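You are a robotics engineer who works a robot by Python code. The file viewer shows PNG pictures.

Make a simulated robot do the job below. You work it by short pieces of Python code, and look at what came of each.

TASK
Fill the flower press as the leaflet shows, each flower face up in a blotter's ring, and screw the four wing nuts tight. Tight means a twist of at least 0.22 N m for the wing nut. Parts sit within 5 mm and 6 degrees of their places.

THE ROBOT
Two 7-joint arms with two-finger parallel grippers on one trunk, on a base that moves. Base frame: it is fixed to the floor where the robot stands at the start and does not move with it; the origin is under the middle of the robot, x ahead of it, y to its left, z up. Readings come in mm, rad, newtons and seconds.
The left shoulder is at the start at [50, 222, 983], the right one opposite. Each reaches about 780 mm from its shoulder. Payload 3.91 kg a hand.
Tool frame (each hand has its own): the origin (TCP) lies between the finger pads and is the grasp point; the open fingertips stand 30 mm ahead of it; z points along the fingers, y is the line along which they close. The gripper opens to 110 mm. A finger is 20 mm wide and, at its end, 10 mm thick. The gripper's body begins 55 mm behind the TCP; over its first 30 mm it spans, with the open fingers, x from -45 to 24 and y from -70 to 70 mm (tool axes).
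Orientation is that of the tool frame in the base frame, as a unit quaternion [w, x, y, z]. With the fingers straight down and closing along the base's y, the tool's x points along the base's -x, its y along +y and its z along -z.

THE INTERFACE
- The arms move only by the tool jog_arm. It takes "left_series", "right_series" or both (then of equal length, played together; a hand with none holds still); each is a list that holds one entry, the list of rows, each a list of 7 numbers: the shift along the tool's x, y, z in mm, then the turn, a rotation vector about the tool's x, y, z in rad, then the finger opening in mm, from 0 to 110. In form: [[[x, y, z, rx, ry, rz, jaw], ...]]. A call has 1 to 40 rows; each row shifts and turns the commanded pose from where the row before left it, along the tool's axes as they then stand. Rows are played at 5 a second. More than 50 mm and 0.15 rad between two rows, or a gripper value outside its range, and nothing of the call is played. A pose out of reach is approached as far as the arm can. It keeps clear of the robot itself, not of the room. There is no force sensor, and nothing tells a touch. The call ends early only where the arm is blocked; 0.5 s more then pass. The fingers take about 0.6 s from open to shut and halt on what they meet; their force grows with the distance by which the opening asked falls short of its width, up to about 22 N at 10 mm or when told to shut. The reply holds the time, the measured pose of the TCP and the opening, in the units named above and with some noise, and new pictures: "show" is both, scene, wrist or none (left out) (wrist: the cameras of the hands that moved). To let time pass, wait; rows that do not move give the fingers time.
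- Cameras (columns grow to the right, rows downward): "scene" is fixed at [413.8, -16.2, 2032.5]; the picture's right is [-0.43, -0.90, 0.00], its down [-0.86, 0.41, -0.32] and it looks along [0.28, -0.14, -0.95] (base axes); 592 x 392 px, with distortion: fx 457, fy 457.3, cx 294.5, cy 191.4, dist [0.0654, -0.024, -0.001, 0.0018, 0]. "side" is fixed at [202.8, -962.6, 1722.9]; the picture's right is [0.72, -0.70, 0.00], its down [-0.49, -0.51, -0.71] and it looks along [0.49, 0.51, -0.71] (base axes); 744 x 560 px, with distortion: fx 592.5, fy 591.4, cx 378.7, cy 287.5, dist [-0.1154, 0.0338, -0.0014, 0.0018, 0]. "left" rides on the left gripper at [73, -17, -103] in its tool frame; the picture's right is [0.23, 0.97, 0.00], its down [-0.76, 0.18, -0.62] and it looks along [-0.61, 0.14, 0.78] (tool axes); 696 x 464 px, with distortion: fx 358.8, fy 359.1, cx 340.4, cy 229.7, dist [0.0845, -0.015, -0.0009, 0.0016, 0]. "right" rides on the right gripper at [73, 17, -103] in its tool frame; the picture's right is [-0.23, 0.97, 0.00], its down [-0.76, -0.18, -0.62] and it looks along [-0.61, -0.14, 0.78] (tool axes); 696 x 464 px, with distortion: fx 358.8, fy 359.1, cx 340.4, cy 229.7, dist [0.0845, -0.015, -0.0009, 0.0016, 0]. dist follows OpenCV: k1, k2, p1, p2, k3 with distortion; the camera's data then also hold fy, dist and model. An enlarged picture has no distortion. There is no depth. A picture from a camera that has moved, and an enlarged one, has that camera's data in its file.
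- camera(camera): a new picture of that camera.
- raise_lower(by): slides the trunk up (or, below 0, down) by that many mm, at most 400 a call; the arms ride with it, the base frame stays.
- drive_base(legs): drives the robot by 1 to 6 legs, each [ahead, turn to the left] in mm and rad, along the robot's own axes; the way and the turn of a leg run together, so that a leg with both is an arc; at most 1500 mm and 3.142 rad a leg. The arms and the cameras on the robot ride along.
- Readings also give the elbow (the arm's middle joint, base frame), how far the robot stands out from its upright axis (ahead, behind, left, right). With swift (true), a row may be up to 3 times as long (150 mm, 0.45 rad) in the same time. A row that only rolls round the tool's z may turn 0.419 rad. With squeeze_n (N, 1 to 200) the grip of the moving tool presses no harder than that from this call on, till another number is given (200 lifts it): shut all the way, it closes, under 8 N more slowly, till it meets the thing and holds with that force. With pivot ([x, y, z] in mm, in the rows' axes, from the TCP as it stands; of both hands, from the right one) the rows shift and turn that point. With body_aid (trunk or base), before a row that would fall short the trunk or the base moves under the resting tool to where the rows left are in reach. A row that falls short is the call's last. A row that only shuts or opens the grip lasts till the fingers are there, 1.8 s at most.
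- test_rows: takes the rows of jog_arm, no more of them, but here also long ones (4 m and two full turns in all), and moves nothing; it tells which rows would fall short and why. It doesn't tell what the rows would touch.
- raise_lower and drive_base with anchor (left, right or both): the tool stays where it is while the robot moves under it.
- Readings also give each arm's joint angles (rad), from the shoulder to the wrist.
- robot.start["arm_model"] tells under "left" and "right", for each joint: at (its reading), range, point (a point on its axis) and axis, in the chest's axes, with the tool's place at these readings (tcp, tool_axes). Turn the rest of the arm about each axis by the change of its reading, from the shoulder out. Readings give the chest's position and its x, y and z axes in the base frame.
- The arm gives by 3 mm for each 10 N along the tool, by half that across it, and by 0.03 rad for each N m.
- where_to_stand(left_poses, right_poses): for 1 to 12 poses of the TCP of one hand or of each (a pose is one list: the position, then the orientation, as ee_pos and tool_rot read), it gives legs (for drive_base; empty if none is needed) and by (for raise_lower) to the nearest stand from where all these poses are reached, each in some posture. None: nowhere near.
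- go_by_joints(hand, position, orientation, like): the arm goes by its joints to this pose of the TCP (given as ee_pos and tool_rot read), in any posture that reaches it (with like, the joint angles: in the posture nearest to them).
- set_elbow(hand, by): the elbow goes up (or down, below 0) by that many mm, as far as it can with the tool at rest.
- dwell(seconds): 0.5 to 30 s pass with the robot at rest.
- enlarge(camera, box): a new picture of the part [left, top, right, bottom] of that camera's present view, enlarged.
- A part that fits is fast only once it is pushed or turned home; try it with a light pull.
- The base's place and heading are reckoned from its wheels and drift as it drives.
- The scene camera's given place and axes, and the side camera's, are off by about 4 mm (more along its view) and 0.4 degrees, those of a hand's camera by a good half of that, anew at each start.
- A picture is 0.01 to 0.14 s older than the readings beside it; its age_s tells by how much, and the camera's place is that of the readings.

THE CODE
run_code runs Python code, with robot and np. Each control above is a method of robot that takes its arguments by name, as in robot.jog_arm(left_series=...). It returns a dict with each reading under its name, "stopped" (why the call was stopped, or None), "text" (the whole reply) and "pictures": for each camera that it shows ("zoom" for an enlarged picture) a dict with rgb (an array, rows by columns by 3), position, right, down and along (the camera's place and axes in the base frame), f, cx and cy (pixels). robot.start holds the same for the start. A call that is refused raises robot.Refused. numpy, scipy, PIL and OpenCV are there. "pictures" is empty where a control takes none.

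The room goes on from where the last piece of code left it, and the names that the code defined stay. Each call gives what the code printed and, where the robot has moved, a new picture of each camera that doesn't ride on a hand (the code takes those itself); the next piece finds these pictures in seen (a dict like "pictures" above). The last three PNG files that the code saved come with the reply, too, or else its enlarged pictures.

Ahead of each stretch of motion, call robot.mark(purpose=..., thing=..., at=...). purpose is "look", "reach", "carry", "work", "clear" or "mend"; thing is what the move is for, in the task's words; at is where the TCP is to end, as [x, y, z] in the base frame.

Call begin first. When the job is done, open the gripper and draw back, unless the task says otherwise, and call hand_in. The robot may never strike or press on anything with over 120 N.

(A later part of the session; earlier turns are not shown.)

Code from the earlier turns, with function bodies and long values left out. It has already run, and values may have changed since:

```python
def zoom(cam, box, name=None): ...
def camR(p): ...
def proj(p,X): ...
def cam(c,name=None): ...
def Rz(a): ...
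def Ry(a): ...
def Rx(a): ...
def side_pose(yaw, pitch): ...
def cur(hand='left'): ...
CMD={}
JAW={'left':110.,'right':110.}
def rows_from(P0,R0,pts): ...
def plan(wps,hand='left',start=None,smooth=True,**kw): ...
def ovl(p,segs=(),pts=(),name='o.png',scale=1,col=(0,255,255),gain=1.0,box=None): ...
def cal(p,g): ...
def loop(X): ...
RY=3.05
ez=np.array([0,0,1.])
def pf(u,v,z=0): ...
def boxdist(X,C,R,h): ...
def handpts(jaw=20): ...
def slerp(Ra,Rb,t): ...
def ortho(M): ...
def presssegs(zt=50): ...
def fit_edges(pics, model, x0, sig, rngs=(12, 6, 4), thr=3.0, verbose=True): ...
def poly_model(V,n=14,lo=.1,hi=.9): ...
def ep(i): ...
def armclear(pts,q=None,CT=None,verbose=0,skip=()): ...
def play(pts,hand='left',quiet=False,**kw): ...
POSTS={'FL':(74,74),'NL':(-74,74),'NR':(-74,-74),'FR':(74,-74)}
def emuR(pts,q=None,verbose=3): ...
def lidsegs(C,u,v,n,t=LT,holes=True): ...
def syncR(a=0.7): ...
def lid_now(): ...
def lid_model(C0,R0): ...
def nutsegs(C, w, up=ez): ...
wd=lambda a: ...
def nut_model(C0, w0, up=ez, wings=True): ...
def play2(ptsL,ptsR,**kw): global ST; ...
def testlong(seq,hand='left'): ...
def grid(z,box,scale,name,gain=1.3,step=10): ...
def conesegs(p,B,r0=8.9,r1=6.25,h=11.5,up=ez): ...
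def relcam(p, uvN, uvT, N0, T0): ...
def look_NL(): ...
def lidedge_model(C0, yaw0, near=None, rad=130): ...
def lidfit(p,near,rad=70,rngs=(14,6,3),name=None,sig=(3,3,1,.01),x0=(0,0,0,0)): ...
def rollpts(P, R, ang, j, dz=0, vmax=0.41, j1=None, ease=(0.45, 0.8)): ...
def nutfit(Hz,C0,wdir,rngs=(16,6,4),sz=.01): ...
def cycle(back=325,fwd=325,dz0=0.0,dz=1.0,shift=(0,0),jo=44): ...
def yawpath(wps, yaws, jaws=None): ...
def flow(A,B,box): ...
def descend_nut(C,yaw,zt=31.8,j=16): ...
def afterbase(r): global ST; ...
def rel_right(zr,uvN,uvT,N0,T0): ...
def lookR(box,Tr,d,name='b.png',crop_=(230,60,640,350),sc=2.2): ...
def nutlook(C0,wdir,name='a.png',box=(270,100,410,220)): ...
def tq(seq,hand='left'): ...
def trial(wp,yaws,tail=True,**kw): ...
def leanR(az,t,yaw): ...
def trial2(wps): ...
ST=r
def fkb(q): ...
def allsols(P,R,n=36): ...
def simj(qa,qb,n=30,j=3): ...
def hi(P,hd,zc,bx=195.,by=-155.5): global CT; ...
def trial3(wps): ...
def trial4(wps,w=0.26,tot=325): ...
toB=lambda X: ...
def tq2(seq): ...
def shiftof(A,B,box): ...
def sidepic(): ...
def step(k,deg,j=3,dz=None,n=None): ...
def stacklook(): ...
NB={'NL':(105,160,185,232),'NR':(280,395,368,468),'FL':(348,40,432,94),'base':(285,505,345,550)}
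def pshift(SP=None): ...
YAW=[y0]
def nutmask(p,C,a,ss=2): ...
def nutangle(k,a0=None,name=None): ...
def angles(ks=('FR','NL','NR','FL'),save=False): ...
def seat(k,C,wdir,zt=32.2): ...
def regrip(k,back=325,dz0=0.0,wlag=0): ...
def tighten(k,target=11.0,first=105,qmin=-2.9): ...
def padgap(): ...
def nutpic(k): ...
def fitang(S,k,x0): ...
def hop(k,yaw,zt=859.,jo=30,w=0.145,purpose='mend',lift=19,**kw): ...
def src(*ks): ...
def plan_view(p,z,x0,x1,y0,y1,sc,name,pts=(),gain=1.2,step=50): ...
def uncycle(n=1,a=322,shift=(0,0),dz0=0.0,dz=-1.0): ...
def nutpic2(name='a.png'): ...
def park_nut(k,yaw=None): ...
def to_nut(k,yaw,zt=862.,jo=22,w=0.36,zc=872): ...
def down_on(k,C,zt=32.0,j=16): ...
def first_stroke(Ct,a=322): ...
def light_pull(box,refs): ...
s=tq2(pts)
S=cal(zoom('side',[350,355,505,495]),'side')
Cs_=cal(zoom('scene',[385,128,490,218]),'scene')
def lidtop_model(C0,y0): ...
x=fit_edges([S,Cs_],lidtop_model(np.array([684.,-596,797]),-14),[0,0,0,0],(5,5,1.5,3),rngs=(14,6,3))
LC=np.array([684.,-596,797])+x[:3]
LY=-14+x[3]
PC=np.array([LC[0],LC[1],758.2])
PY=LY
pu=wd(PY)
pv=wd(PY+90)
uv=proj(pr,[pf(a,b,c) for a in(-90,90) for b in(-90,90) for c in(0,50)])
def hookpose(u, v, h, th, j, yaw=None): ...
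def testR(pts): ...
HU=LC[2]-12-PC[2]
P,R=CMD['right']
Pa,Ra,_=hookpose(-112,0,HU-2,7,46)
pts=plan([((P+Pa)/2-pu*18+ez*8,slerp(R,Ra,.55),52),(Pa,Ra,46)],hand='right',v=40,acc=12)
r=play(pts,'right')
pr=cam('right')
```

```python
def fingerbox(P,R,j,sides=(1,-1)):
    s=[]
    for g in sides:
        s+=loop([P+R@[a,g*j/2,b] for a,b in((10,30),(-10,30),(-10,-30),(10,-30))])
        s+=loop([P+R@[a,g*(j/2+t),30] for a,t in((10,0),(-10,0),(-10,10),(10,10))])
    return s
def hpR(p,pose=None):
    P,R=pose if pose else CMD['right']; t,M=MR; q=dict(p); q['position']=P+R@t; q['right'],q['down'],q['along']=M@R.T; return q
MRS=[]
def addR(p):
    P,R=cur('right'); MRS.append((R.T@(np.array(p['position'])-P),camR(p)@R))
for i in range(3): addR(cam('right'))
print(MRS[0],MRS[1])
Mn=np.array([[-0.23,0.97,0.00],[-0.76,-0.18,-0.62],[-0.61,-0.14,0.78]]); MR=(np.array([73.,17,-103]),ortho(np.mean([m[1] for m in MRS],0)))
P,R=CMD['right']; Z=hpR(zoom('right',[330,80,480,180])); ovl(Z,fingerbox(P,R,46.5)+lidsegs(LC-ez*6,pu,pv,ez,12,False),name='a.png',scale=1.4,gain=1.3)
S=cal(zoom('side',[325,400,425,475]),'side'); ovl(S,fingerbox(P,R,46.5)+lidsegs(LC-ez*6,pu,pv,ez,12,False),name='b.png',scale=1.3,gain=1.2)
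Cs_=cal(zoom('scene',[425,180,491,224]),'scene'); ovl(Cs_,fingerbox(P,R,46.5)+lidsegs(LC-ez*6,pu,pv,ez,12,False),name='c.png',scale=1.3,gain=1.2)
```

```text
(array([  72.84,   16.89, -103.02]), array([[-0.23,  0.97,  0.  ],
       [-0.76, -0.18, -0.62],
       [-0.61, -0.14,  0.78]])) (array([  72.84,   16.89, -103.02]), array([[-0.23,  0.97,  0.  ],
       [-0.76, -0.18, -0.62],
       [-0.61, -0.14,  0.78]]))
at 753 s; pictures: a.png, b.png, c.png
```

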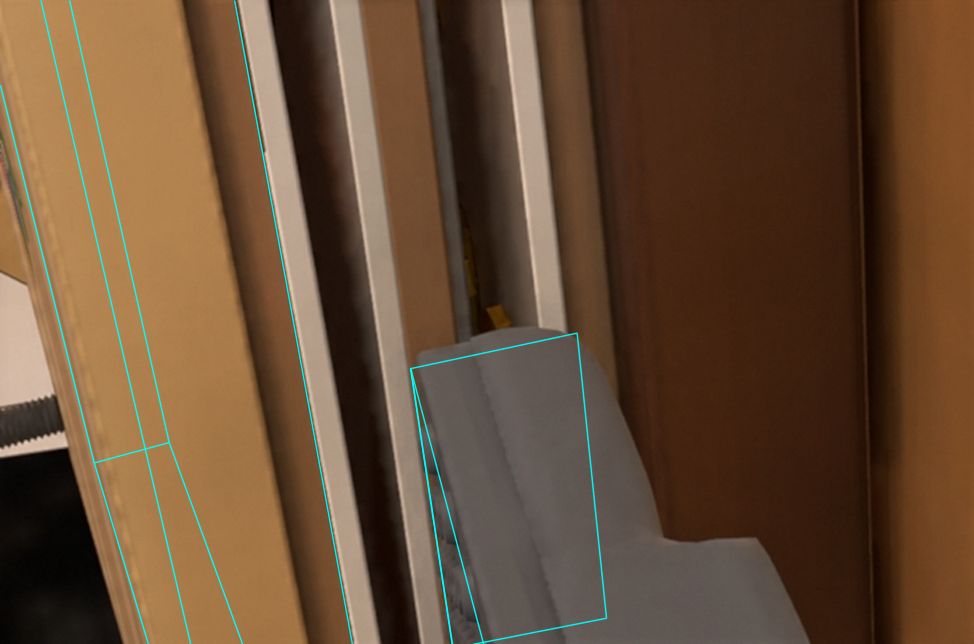

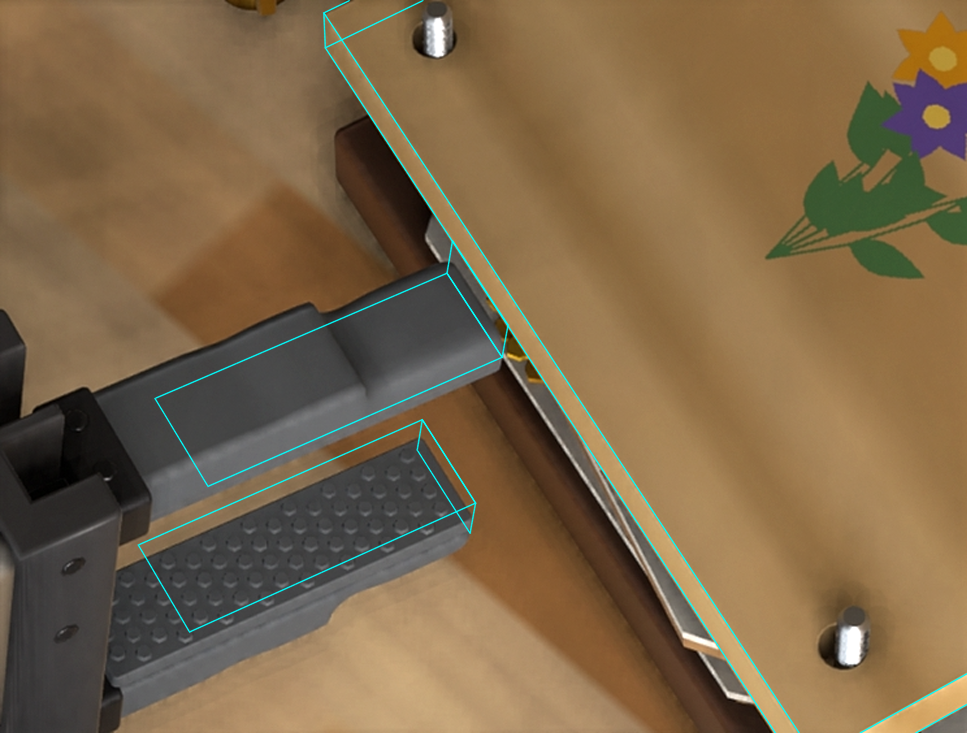

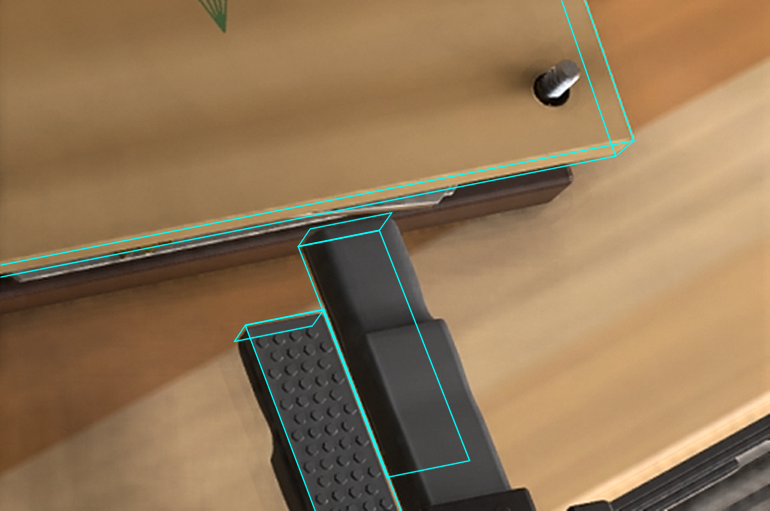

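```python
CMD['right']=(CMD['right'][0]+np.array([-1.3,-0.3,-4.0]),CMD['right'][1])
def lookhook(extra=(),names=('a.png','b.png'),box=(330,80,480,180),sbox=(350,410,420,462)):
    P,R=CMD['right']; j=ST['right_opening'] if JAW['right']<ST['right_opening']-1.5 else JAW['right']
    Z=hpR(zoom('right',box)); ovl(Z,fingerbox(P,R,j)+list(extra),name=names[0],scale=1.4,gain=1.3)
    S=cal(zoom('side',sbox),'side'); ovl(S,fingerbox(P,R,j)+list(extra),name=names[1],scale=1.3,gain=1.2); return Z,S
r=play(plan([hookpose(-100,0,HU-2.2,7,46),hookpose(-92,0,HU-2.2,7,46)],hand='right',v=10,acc=5),'right')
Z,S=lookhook(lidsegs(LC-ez*6,pu,pv,ez,12,False))
```

```text
t=754.4 P [ 564.3 -565.9  814.1] dP [-0.94 -0.16  5.28] dR [0.15 0.09 0.17] jaw 46.8 q [ 0.68  0.16 -1.11  1.39 -0.21 -0.24 -0.68] elb [  94. -492.  845.] chest z 1070.0
at 754 s; pictures: scene, side, a.png, b.png
```

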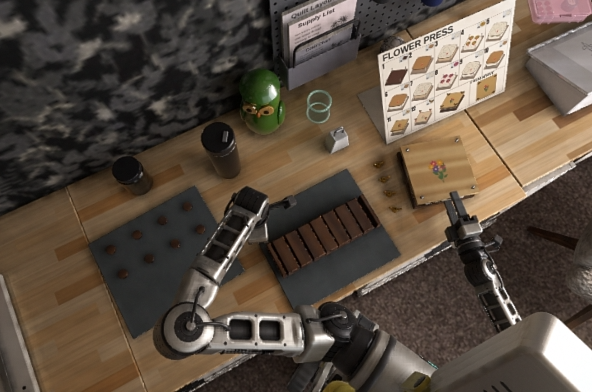

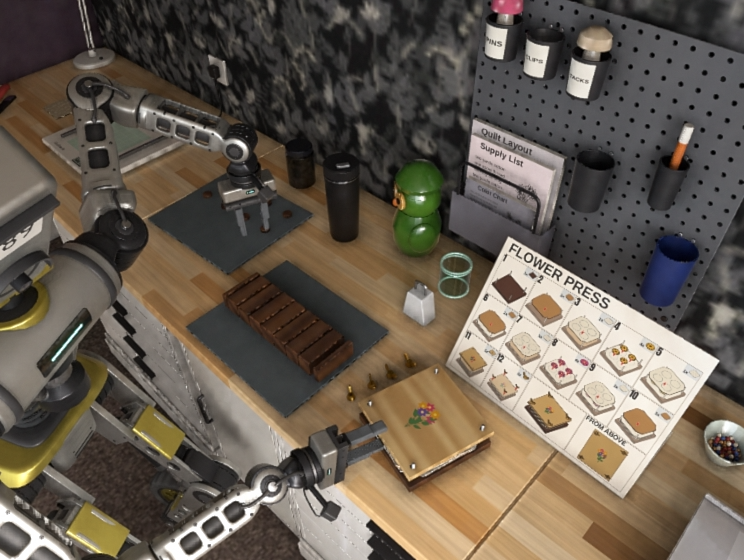

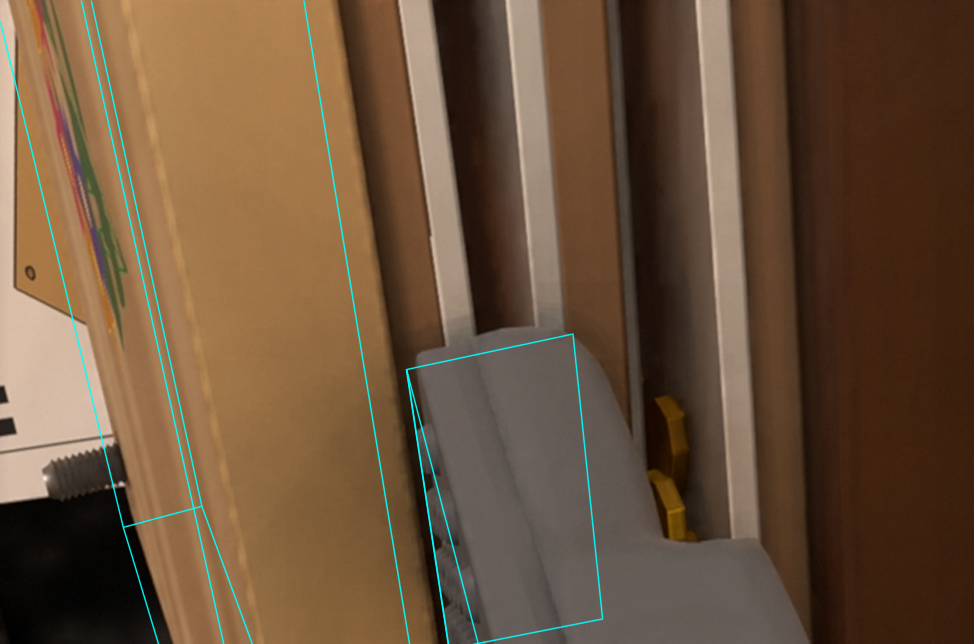

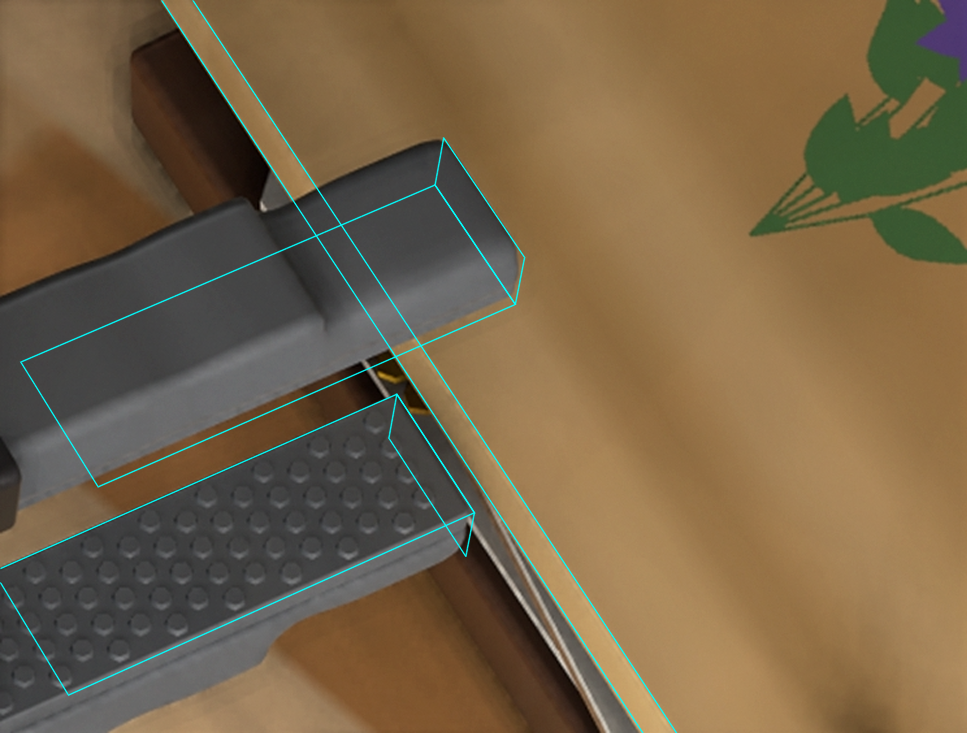

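```python
Z0=Z
r=play(plan([hookpose(-90,0,HU-3.0,7,46),hookpose(-86.6,0,HU-3.4,7,46)],hand='right',v=3,acc=3),'right')
Z,S=lookhook(lidsegs(LC-ez*6,pu,pv,ez,12,False))
```

```text
t=755.3 P [ 572.7 -567.6  813.2] dP [ 2.22 -0.56  5.58] dR [0.21 0.13 0.12] jaw 46.8 q [ 0.69  0.14 -1.11  1.36 -0.22 -0.23 -0.67] elb [ 100. -492.  845.] chest z 1070.0
at 755 s; pictures: scene, side, a.png, b.png
```

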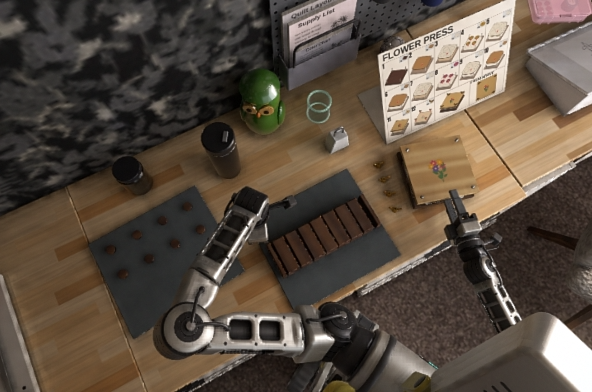

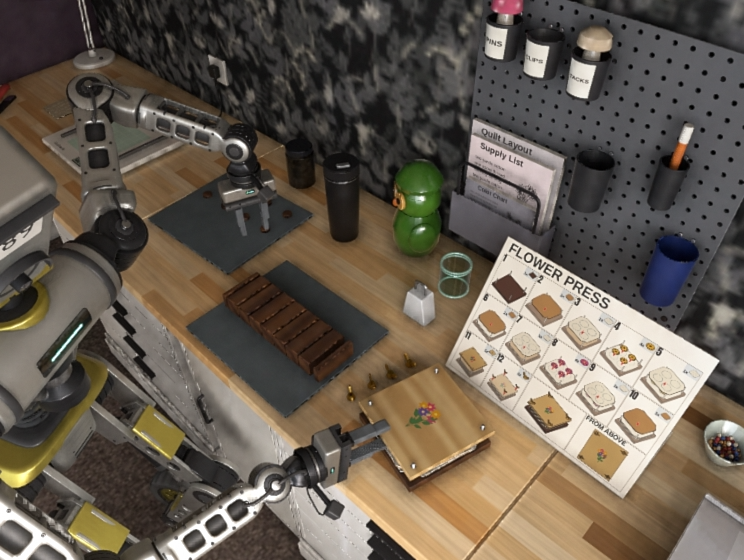

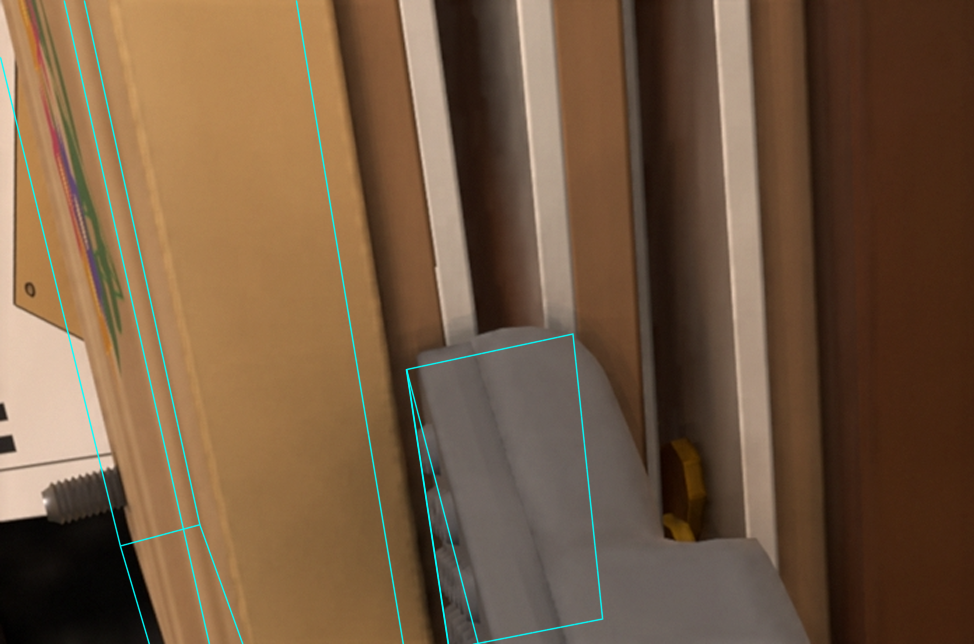

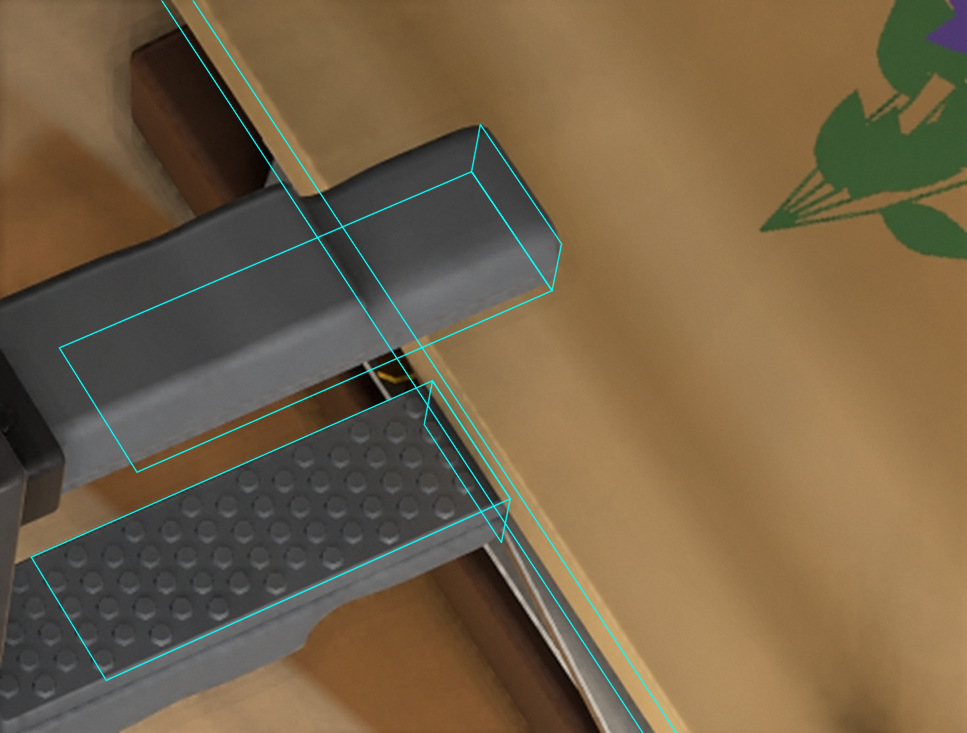

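```python
SPa=sidepic()
r=play(plan([hookpose(-85.6,0,HU-0.5,7,46),hookpose(-84.6,0,HU+3,7,46),hookpose(-84.0,0,HU+7,7,46)],hand='right',v=3,acc=3),'right')
Z,S=lookhook(); print(shiftof(SPa,sidepic(),NB['base']))
```

```text
t=756.3 P [ 573.1 -566.9  820.3] dP [0.09 0.77 2.28] dR [0.08 0.03 0.12] jaw 47.0 q [ 0.71  0.15 -1.12  1.38 -0.2  -0.25 -0.67] elb [ 102. -497.  850.] chest z 1070.0
(array([-0.02, -0.04]), 0.99)
at 757 s; pictures: scene, side, a.png, b.png
```

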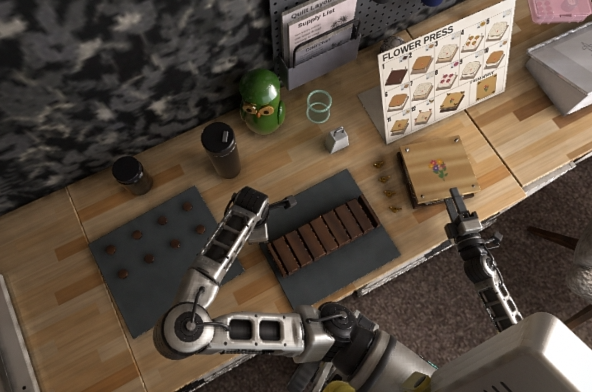

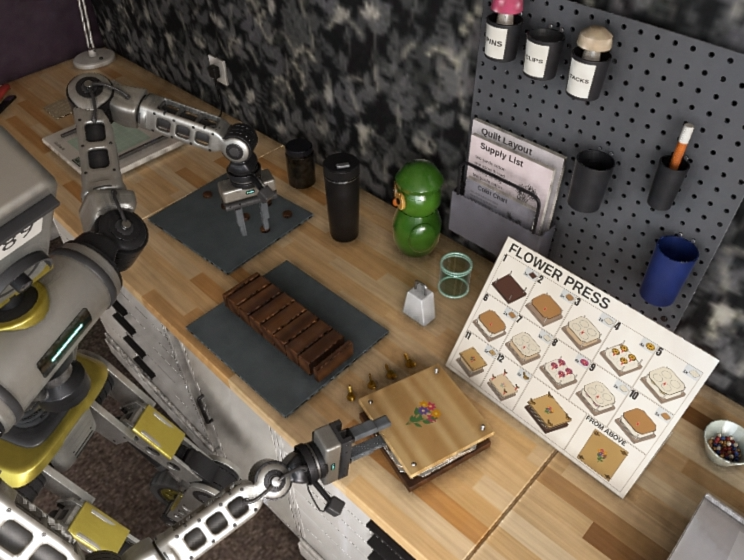

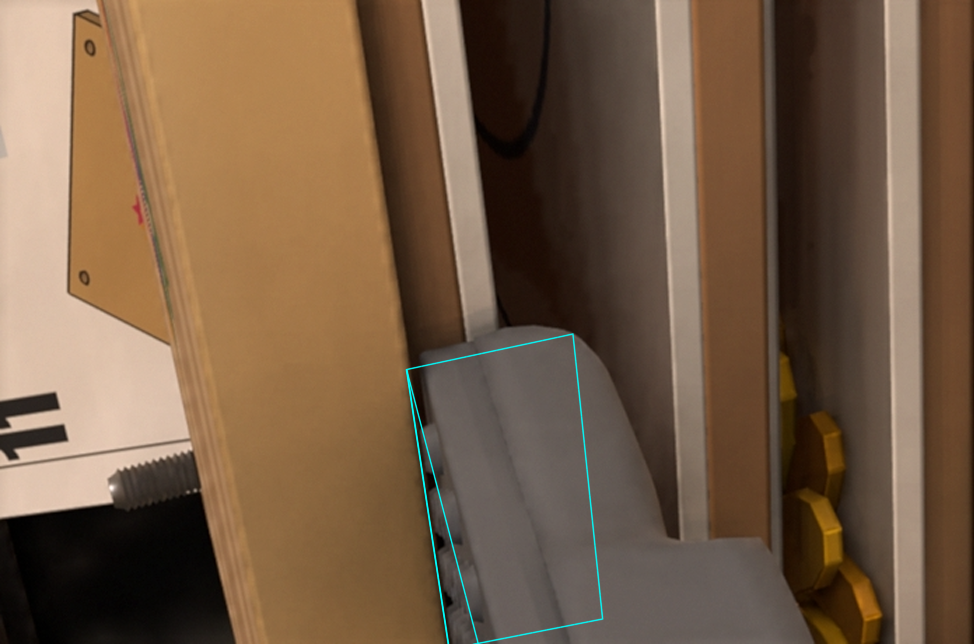

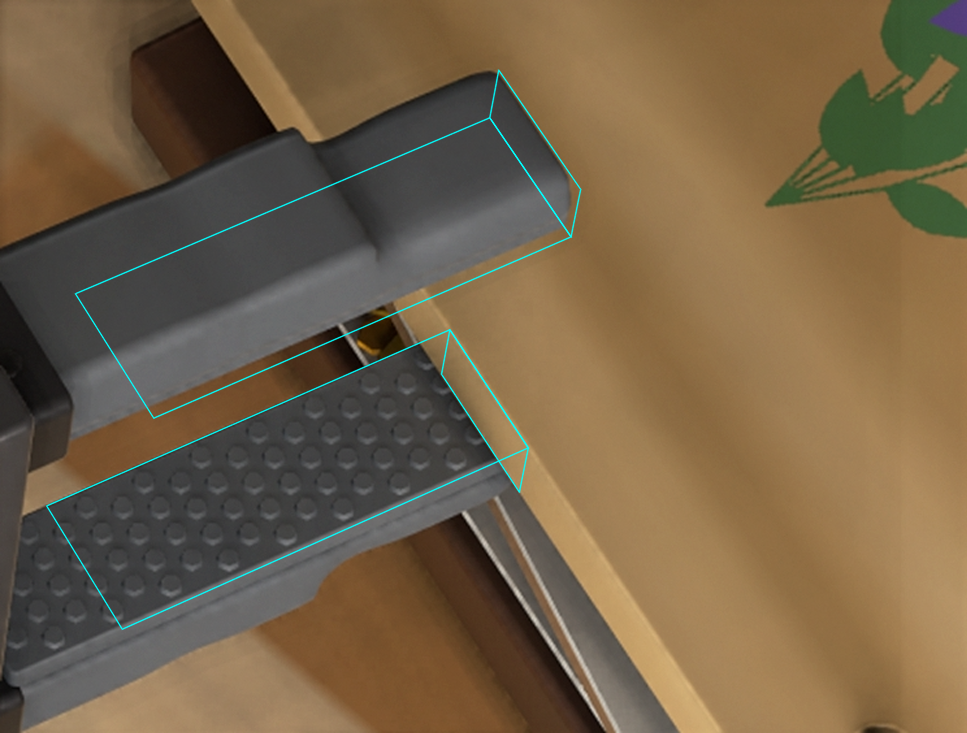

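```python
r=play(plan([hookpose(-84.4,0,HU+11,7,46),hookpose(-84.4,0,HU+16.5,7,46)],hand='right',v=4,acc=3),'right')
Z,S=lookhook(sbox=(345,380,505,500),box=(300,40,500,240)); print(shiftof(SPa,sidepic(),NB['base']))
```

```text
t=757.7 P [ 572.8 -565.4  832.2] dP [0.18 2.17 4.68] dR [ 0.01 -0.13  0.19] jaw 46.8 q [ 0.73  0.16 -1.13  1.4  -0.18 -0.27 -0.67] elb [ 103. -503.  856.] chest z 1070.0
(array([-0.02, -0.04]), 0.99)
at 759 s; pictures: scene, side, a.png, b.png
```

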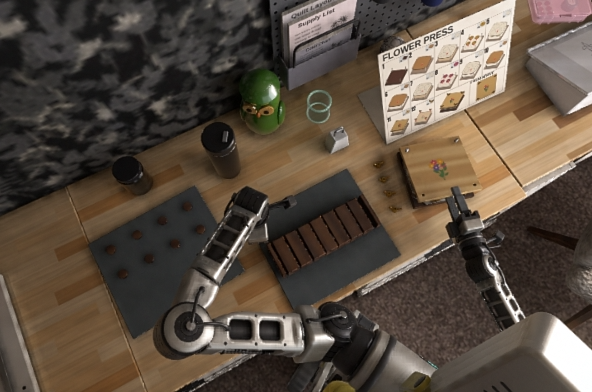

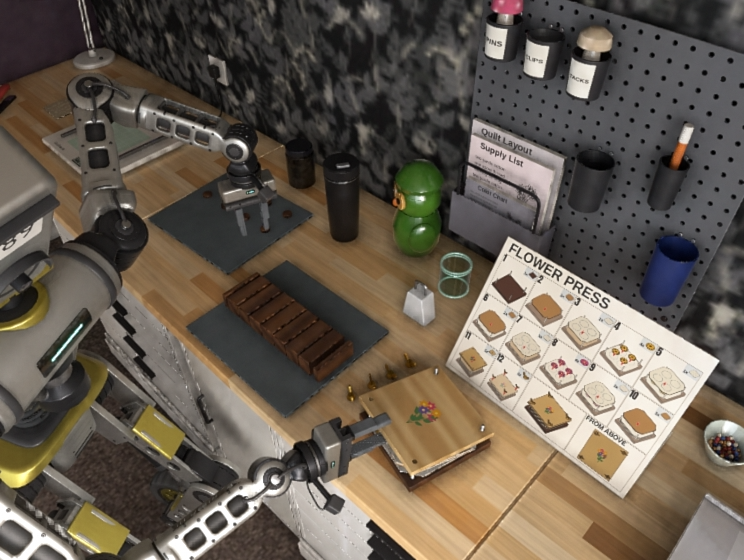

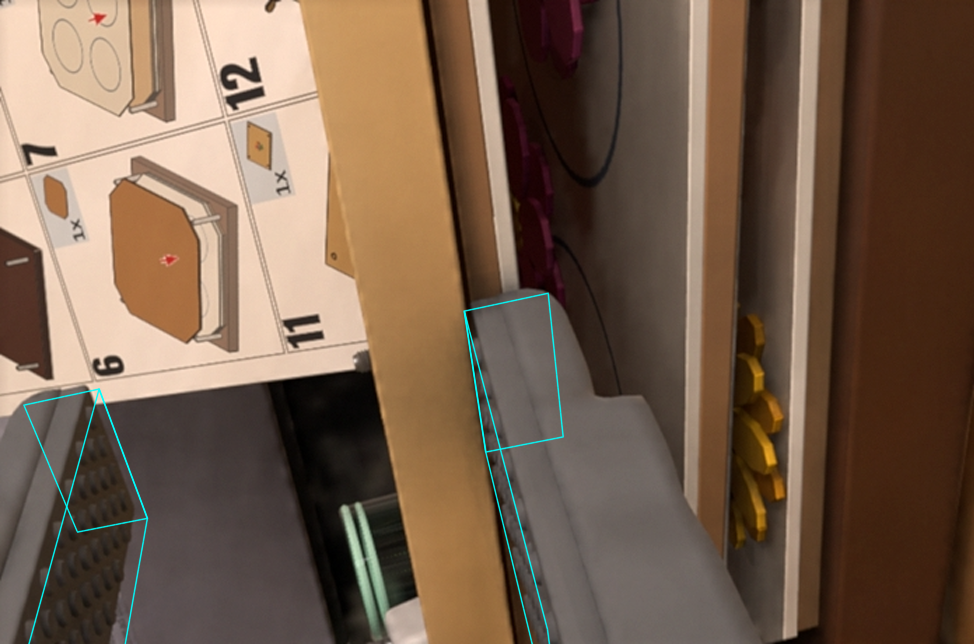

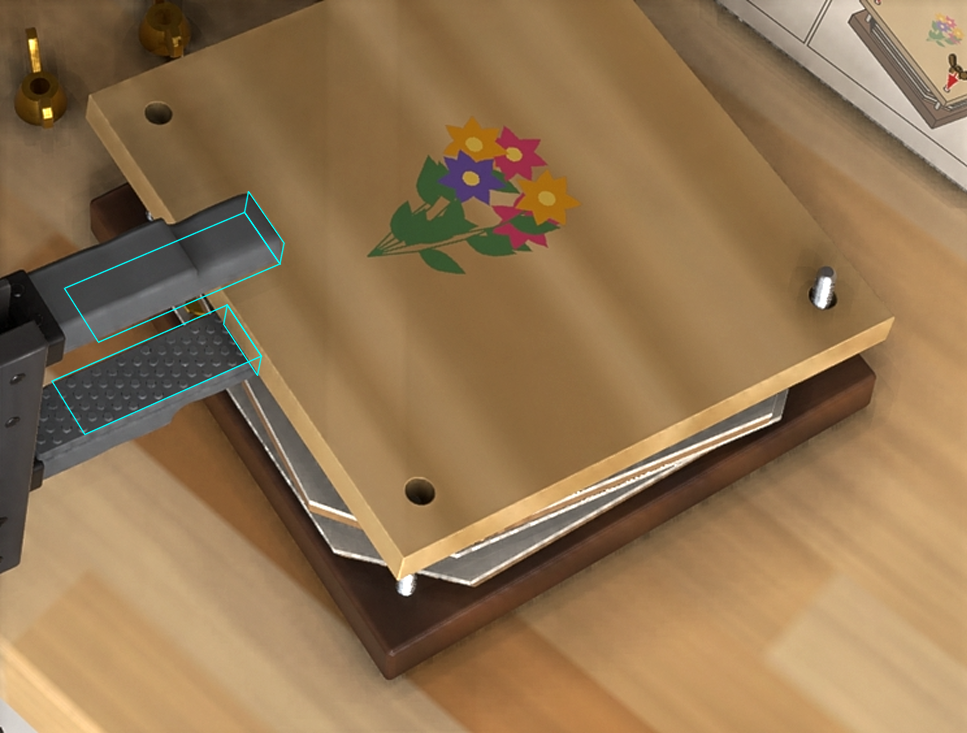

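```python
r=play(plan([hookpose(-83.4,0,HU+20.5,9,46),hookpose(-82.4,0,HU+24.5,11,46)],hand='right',v=4,acc=3,w=0.02),'right')
Z,S=lookhook(sbox=(345,380,505,500),box=(300,40,500,240)); print(shiftof(SPa,sidepic(),NB['base']))
```

```text
t=760.4 P [ 576.3 -568.4  839.9] dP [-0.12  0.11  2.56] dR [-0.19  0.01 -0.01] jaw 46.8 q [ 0.84  0.18 -1.23  1.43 -0.04 -0.38 -0.67] elb [ 107. -523.  878.] chest z 1070.0
(array([-0.04, -0.07]), 0.99)
at 761 s; pictures: scene, side, a.png, b.png
```

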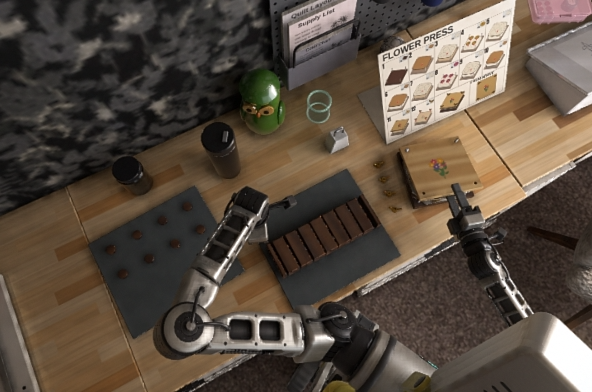

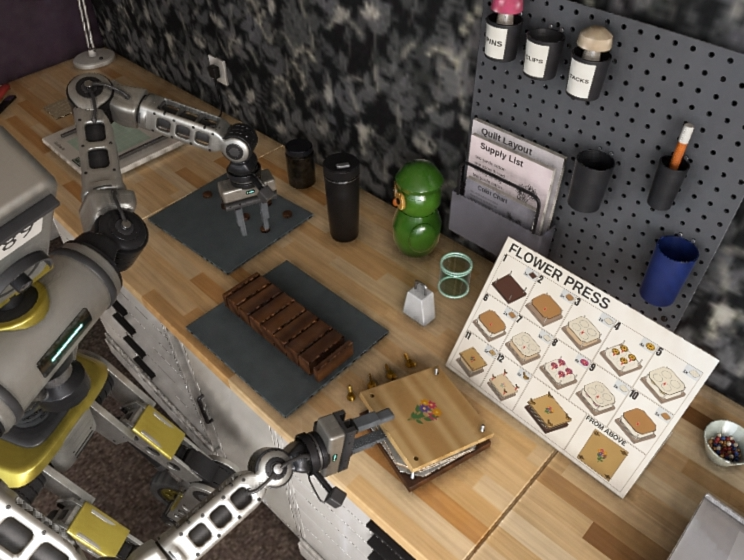

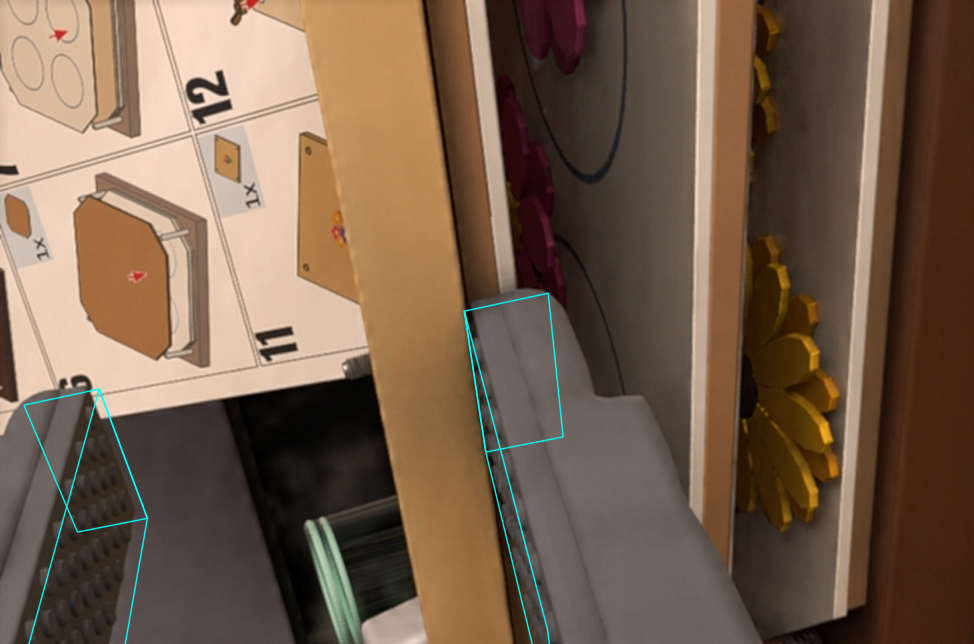

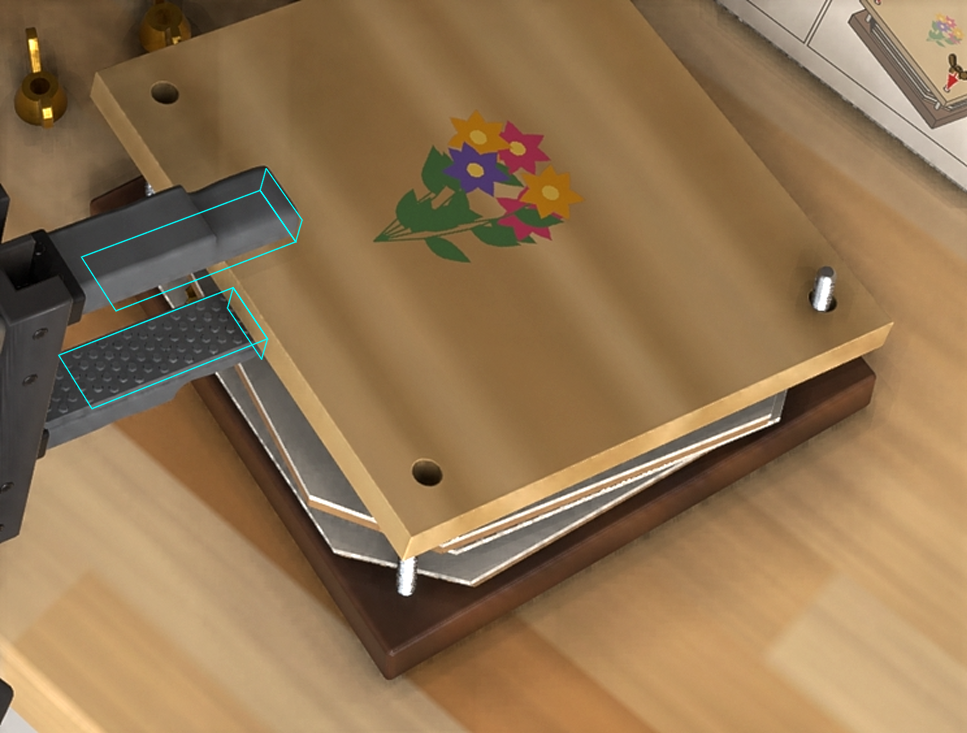

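```python
Rl0=side_pose(PY,9.3); Cl0=pf(1.5,0,HU+10+6)
S=cal(zoom('side',[355,335,510,485]),'side'); Cs_=cal(zoom('scene',[392,122,497,214]),'scene')
x=fit_edges([S,Cs_],lid_model(Cl0,Rl0),[0,0,0,0,0,0,4.2],(4,4,3,2,1.5,1.5,.3),rngs=(12,6,3))
Cl=Cl0+pu*x[0]+pv*x[1]+ez*x[2]; Rl=Rl0@Ry(-x[3])@Rx(x[4])@Rz(x[5])
lu,lv,ln=Rl[:,2],-Rl[:,0],-Rl[:,1]; topf=lambda X:Rz(-PY)@(X-PC)
print('lid centre',topf(Cl),'tilt',np.degrees(np.arcsin(-lu[2])),'roll',np.degrees(np.arcsin(lv[2])))
for k,(a,b) in POSTS.items(): print(k,topf(Cl+lu*a+lv*b-ln*6))
print('near edge',topf(Cl-lu*90-ln*6))
ovl(S,lidsegs(Cl,lu,lv,ln),name='b.png',scale=1.4)
RKC=np.array([652.,-212,762]); RKH=np.array([50.5,158,22.5])
def cornerpose(s,j,mid=0,az=48):
    # left hand on the NL corner; s = how far the fingertip is past the corner
    d=lu*np.cos(np.radians(az))-lv*np.sin(np.radians(az)); R=np.array([np.cross(-ln,d),-ln,d]).T
    K=Cl-lu*90+lv*90; dd=(lu-lv)/2**.5
    return K+dd*12+d*(s-12-30)+ln*mid,R,j
P,R=CMD['left']; Pc,Rc,_=cornerpose(-16,30)
wps=[(P+np.array([-35,-95,15]),slerp(R,Rc,.25),36),(np.array([600,-300,915.]),slerp(R,Rc,.7),32),(Pc-Rc[:,2]*22+ez*28,slerp(R,Rc,.97),30),(Pc,Rc,30)]
ptsL=plan(wps,v=42,acc=12); fin=plan([cornerpose(16,30)],start=ptsL[-1])
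print(len(ptsL),tq(ptsL+fin)); o=armclear(ptsL+fin,verbose=2)
PRr,RRr=CMD['right']; HR=PRr+(handpts(46)*[1,-1,1])@RRr.T
for P_,R_,j_ in (ptsL+fin)[-9:]:
    X=P_+handpts(j_)@R_.T; print(P_.round(),'rack',boxdist(X,RKC,Rz(RY),RKH).min().round(),'low',X[:,2].min().round(),'right hand',np.linalg.norm(X[:,None]-HR[None],axis=2).min().round())
```

```text
fit [ 0.9  -0.28 -0.13  0.55 -2.24  0.49  4.02] n [161, 181] med 0.56
lid centre [ 2.4  -0.28 42.2 ] tilt 11.539094800498187 roll 0.5693179426346288
FL [73.12 74.47 22.26]
NL [-71.88  73.05  51.86]
NR [-70.73 -74.94  50.39]
FR [ 74.27 -73.52  20.79]
near edge [-86.98  -1.1   54.33]
15 left hand would fall short: row 5, 6, 7, 8, 9, 10, 11, 12, 13, 14, 15 (row 5: joint 4 at its end (1 is at the shoulder); short by 24.0 mm and 0.087 ra
1 [706. -58. 931.] [ 0.92  2.4  -1.14  2.22  1.92 -1.23  2.17] [ 520.  156. 1202.] 0.0
3 [ 689. -106.  940.] [ 1.    2.4  -1.09  2.38  1.85 -1.12  2.29] [ 515.  164. 1191.] 0.0
5 [ 661. -170.  942.] [ 1.03  2.36 -1.06  2.51  1.59 -0.9   2.55] [ 523.  164. 1182.] 31.6
7 [ 627. -228.  933.] [ 1.1   2.29 -1.2   2.51  1.03 -0.81  2.96] [ 538.  166. 1160.] 132.9
9 [ 602. -291.  917.] [ 1.64  2.02 -1.94  2.51  0.36 -1.1   3.  ] [ 596.  145. 1055.] 174.3
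11 [ 591. -367.  893.] [ 1.63  1.29 -2.24  2.51 -0.17 -1.36  3.  ] [ 705.  -34. 1064.] 50.7
13 [ 587. -430.  854.] [ 0.74  1.08 -1.48  2.33 -0.61 -1.26  3.  ] [686. -57. 955.] 0.5
15 [ 597. -447.  826.] [ 0.06  0.83 -0.72  2.18 -0.73 -0.89  3.  ] [608.  -9. 860.] 0.4
17 [ 612. -475.  821.] [-0.05  0.53 -0.43  2.08 -0.59 -0.67  2.76] [540. -23. 809.] 0.0
arm clearance (1000000000.0,) max err 174.3 end elbow [540. -23. 809.] q [-0.05  0.53 -0.43  2.08 -0.59 -0.67  2.76]
[ 602. -291.  917.] rack 93.0 low 877.0 right hand 187.0
[ 596. -329.  907.] rack 84.0 low 869.0 right hand 150.0
[ 591. -367.  893.] rack 73.0 low 854.0 right hand 117.0
[ 588. -403.  875.] rack 51.0 low 829.0 right hand 91.0
[ 587. -430.  854.] rack 28.0 low 803.0 right hand 68.0
[ 593. -442.  835.] rack 14.0 low 784.0 right hand 57.0
[ 597. -447.  826.] rack 10.0 low 773.0 right hand 53.0
[ 605. -461.  823.] rack 16.0 low 771.0 right hand 43.0
[ 612. -475.  821.] rack 9.0 low 769.0 right hand 38.0
at 761 s; pictures: scene, side, b.png
```

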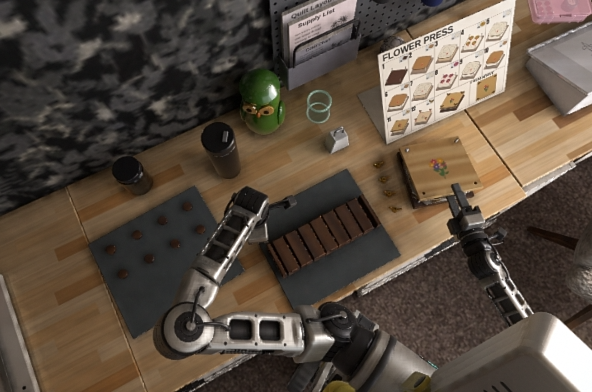

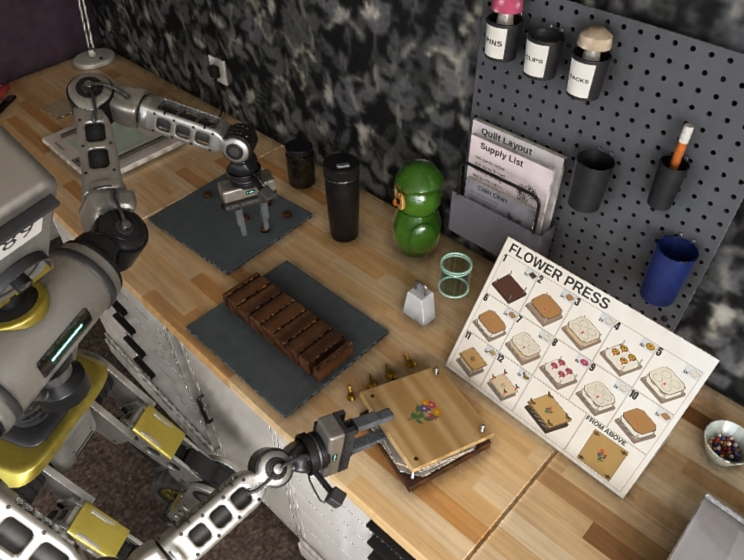

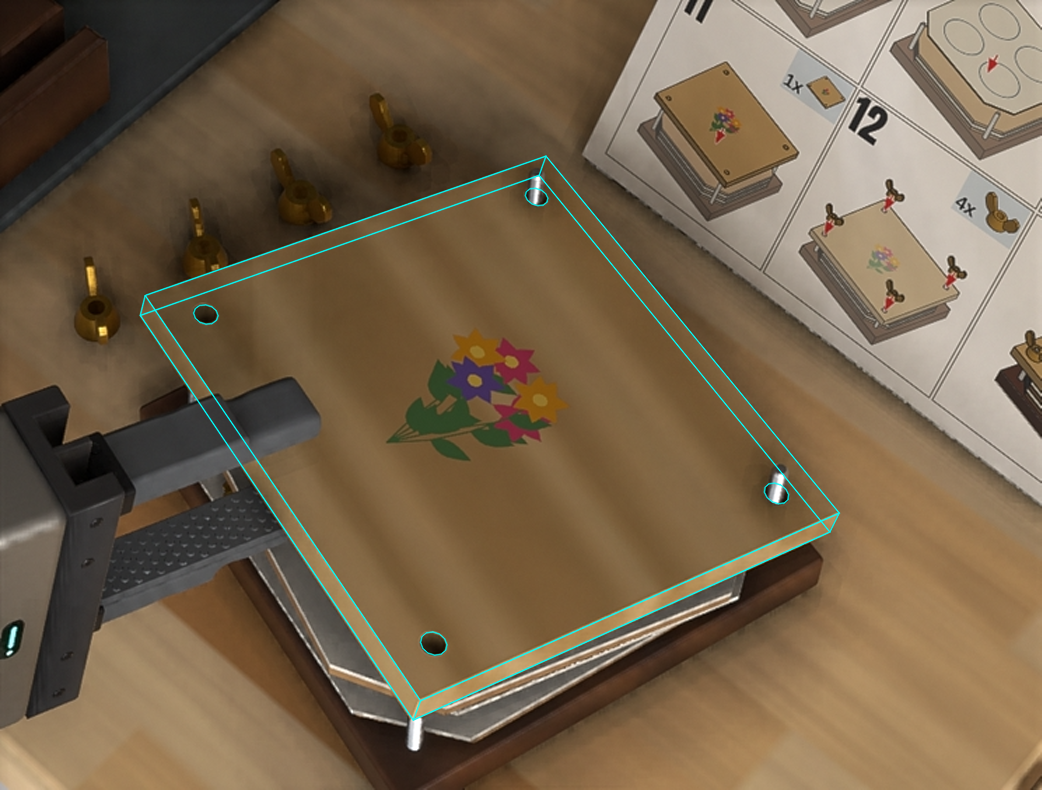

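```python
r=play(plan([hookpose(-82.4,0,HU+21.5,11,46),hookpose(-82.8,0,HU+18.5,11,46)],hand='right',v=2,acc=2),'right')
Z,S=lookhook(sbox=(345,380,505,500),box=(300,40,500,240)); print(shiftof(SPa,sidepic(),NB['base']))
```

```text
t=762.6 P [ 576.8 -569.1  837.1] dP [ 0.77 -0.68  5.76] dR [-0.19 -0.11  0.1 ] jaw 46.8 q [ 0.83  0.18 -1.22  1.42 -0.06 -0.36 -0.67] elb [ 107. -520.  878.] chest z 1070.0
(array([-0.02, -0.06]), 0.99)
at 764 s; pictures: scene, side, a.png, b.png
```

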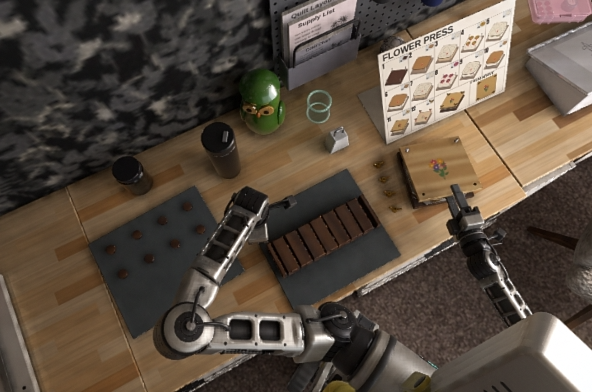

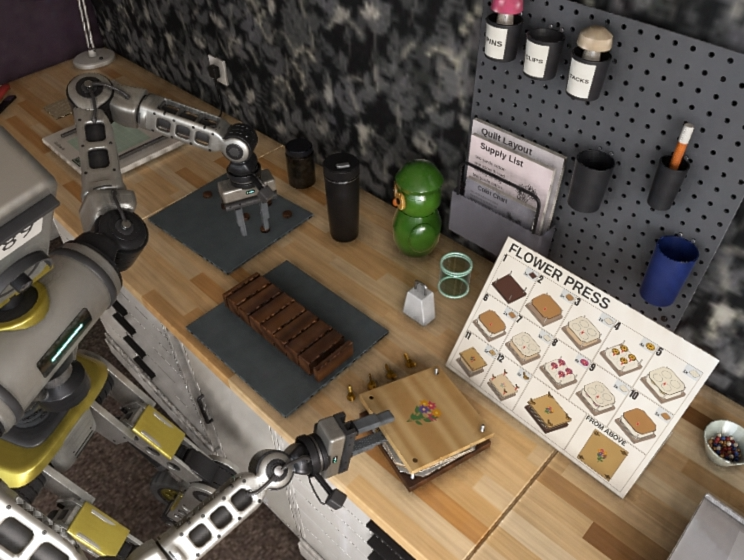

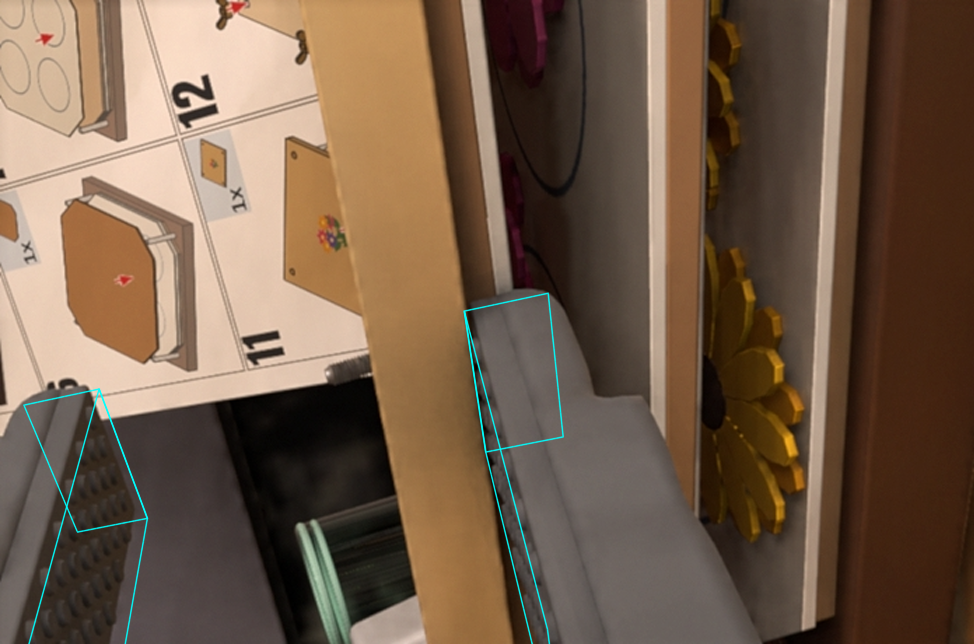

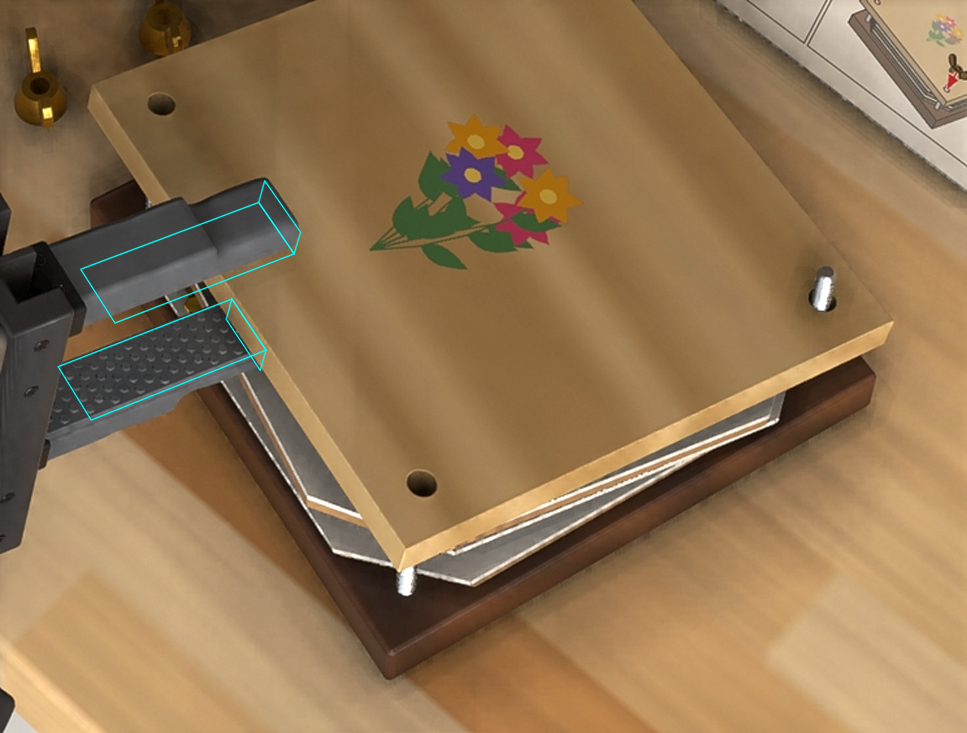

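```python
CT=(np.array(ST['chest position']),ortho(np.array(ST['chest axes']).T))
for flip in(0,1):
    Pc,Rc,_=cornerpose(16,30); Rc=Rc@Rz(180*flip)
    print('flip',flip)
    for psi,q,E in allsols(Pc,Rc,24):
        if E[2]>880: print(int(psi),q,E.round())
```

```text
flip 0
60 [ 1.52  0.78 -2.4   2.08  2.64  1.42  0.84] [ 695. -182. 1043.]
60 [ 1.52  0.78 -2.4   2.08 -0.5  -1.42 -2.3 ] [ 695. -182. 1043.]
75 [ 1.25  0.92 -2.07  2.08  2.55  1.31  0.64] [ 698. -136. 1000.]
75 [ 1.25  0.92 -2.07  2.08 -0.59 -1.31 -2.5 ] [ 698. -136. 1000.]
90 [ 0.88  0.98 -1.63  2.08  2.49  1.17  0.44] [687. -95. 953.]
90 [ 0.88  0.98 -1.63  2.08 -0.65 -1.17 -2.7 ] [687. -95. 953.]
105 [ 0.5   0.94 -1.17  2.08  2.46  1.03  0.24] [660. -61. 907.]
105 [ 0.5   0.94 -1.17  2.08 -0.69 -1.03 -2.9 ] [660. -61. 907.]
flip 1
60 [ 1.52  0.78 -2.4   2.08  2.64  1.42 -2.3 ] [ 695. -182. 1043.]
60 [ 1.52  0.78 -2.4   2.08 -0.5  -1.42  0.84] [ 695. -182. 1043.]
75 [ 1.25  0.92 -2.07  2.08  2.55  1.31 -2.5 ] [ 698. -136. 1000.]
75 [ 1.25  0.92 -2.07  2.08 -0.59 -1.31  0.64] [ 698. -136. 1000.]
90 [ 0.88  0.98 -1.63  2.08  2.49  1.17 -2.7 ] [687. -95. 953.]
90 [ 0.88  0.98 -1.63  2.08 -0.65 -1.17  0.44] [687. -95. 953.]
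105 [ 0.5   0.94 -1.17  2.08  2.46  1.03 -2.9 ] [660. -61. 907.]
105 [ 0.5   0.94 -1.17  2.08 -0.69 -1.03  0.24] [660. -61. 907.]
at 764 s; pictures: none, as the robot has not moved
```

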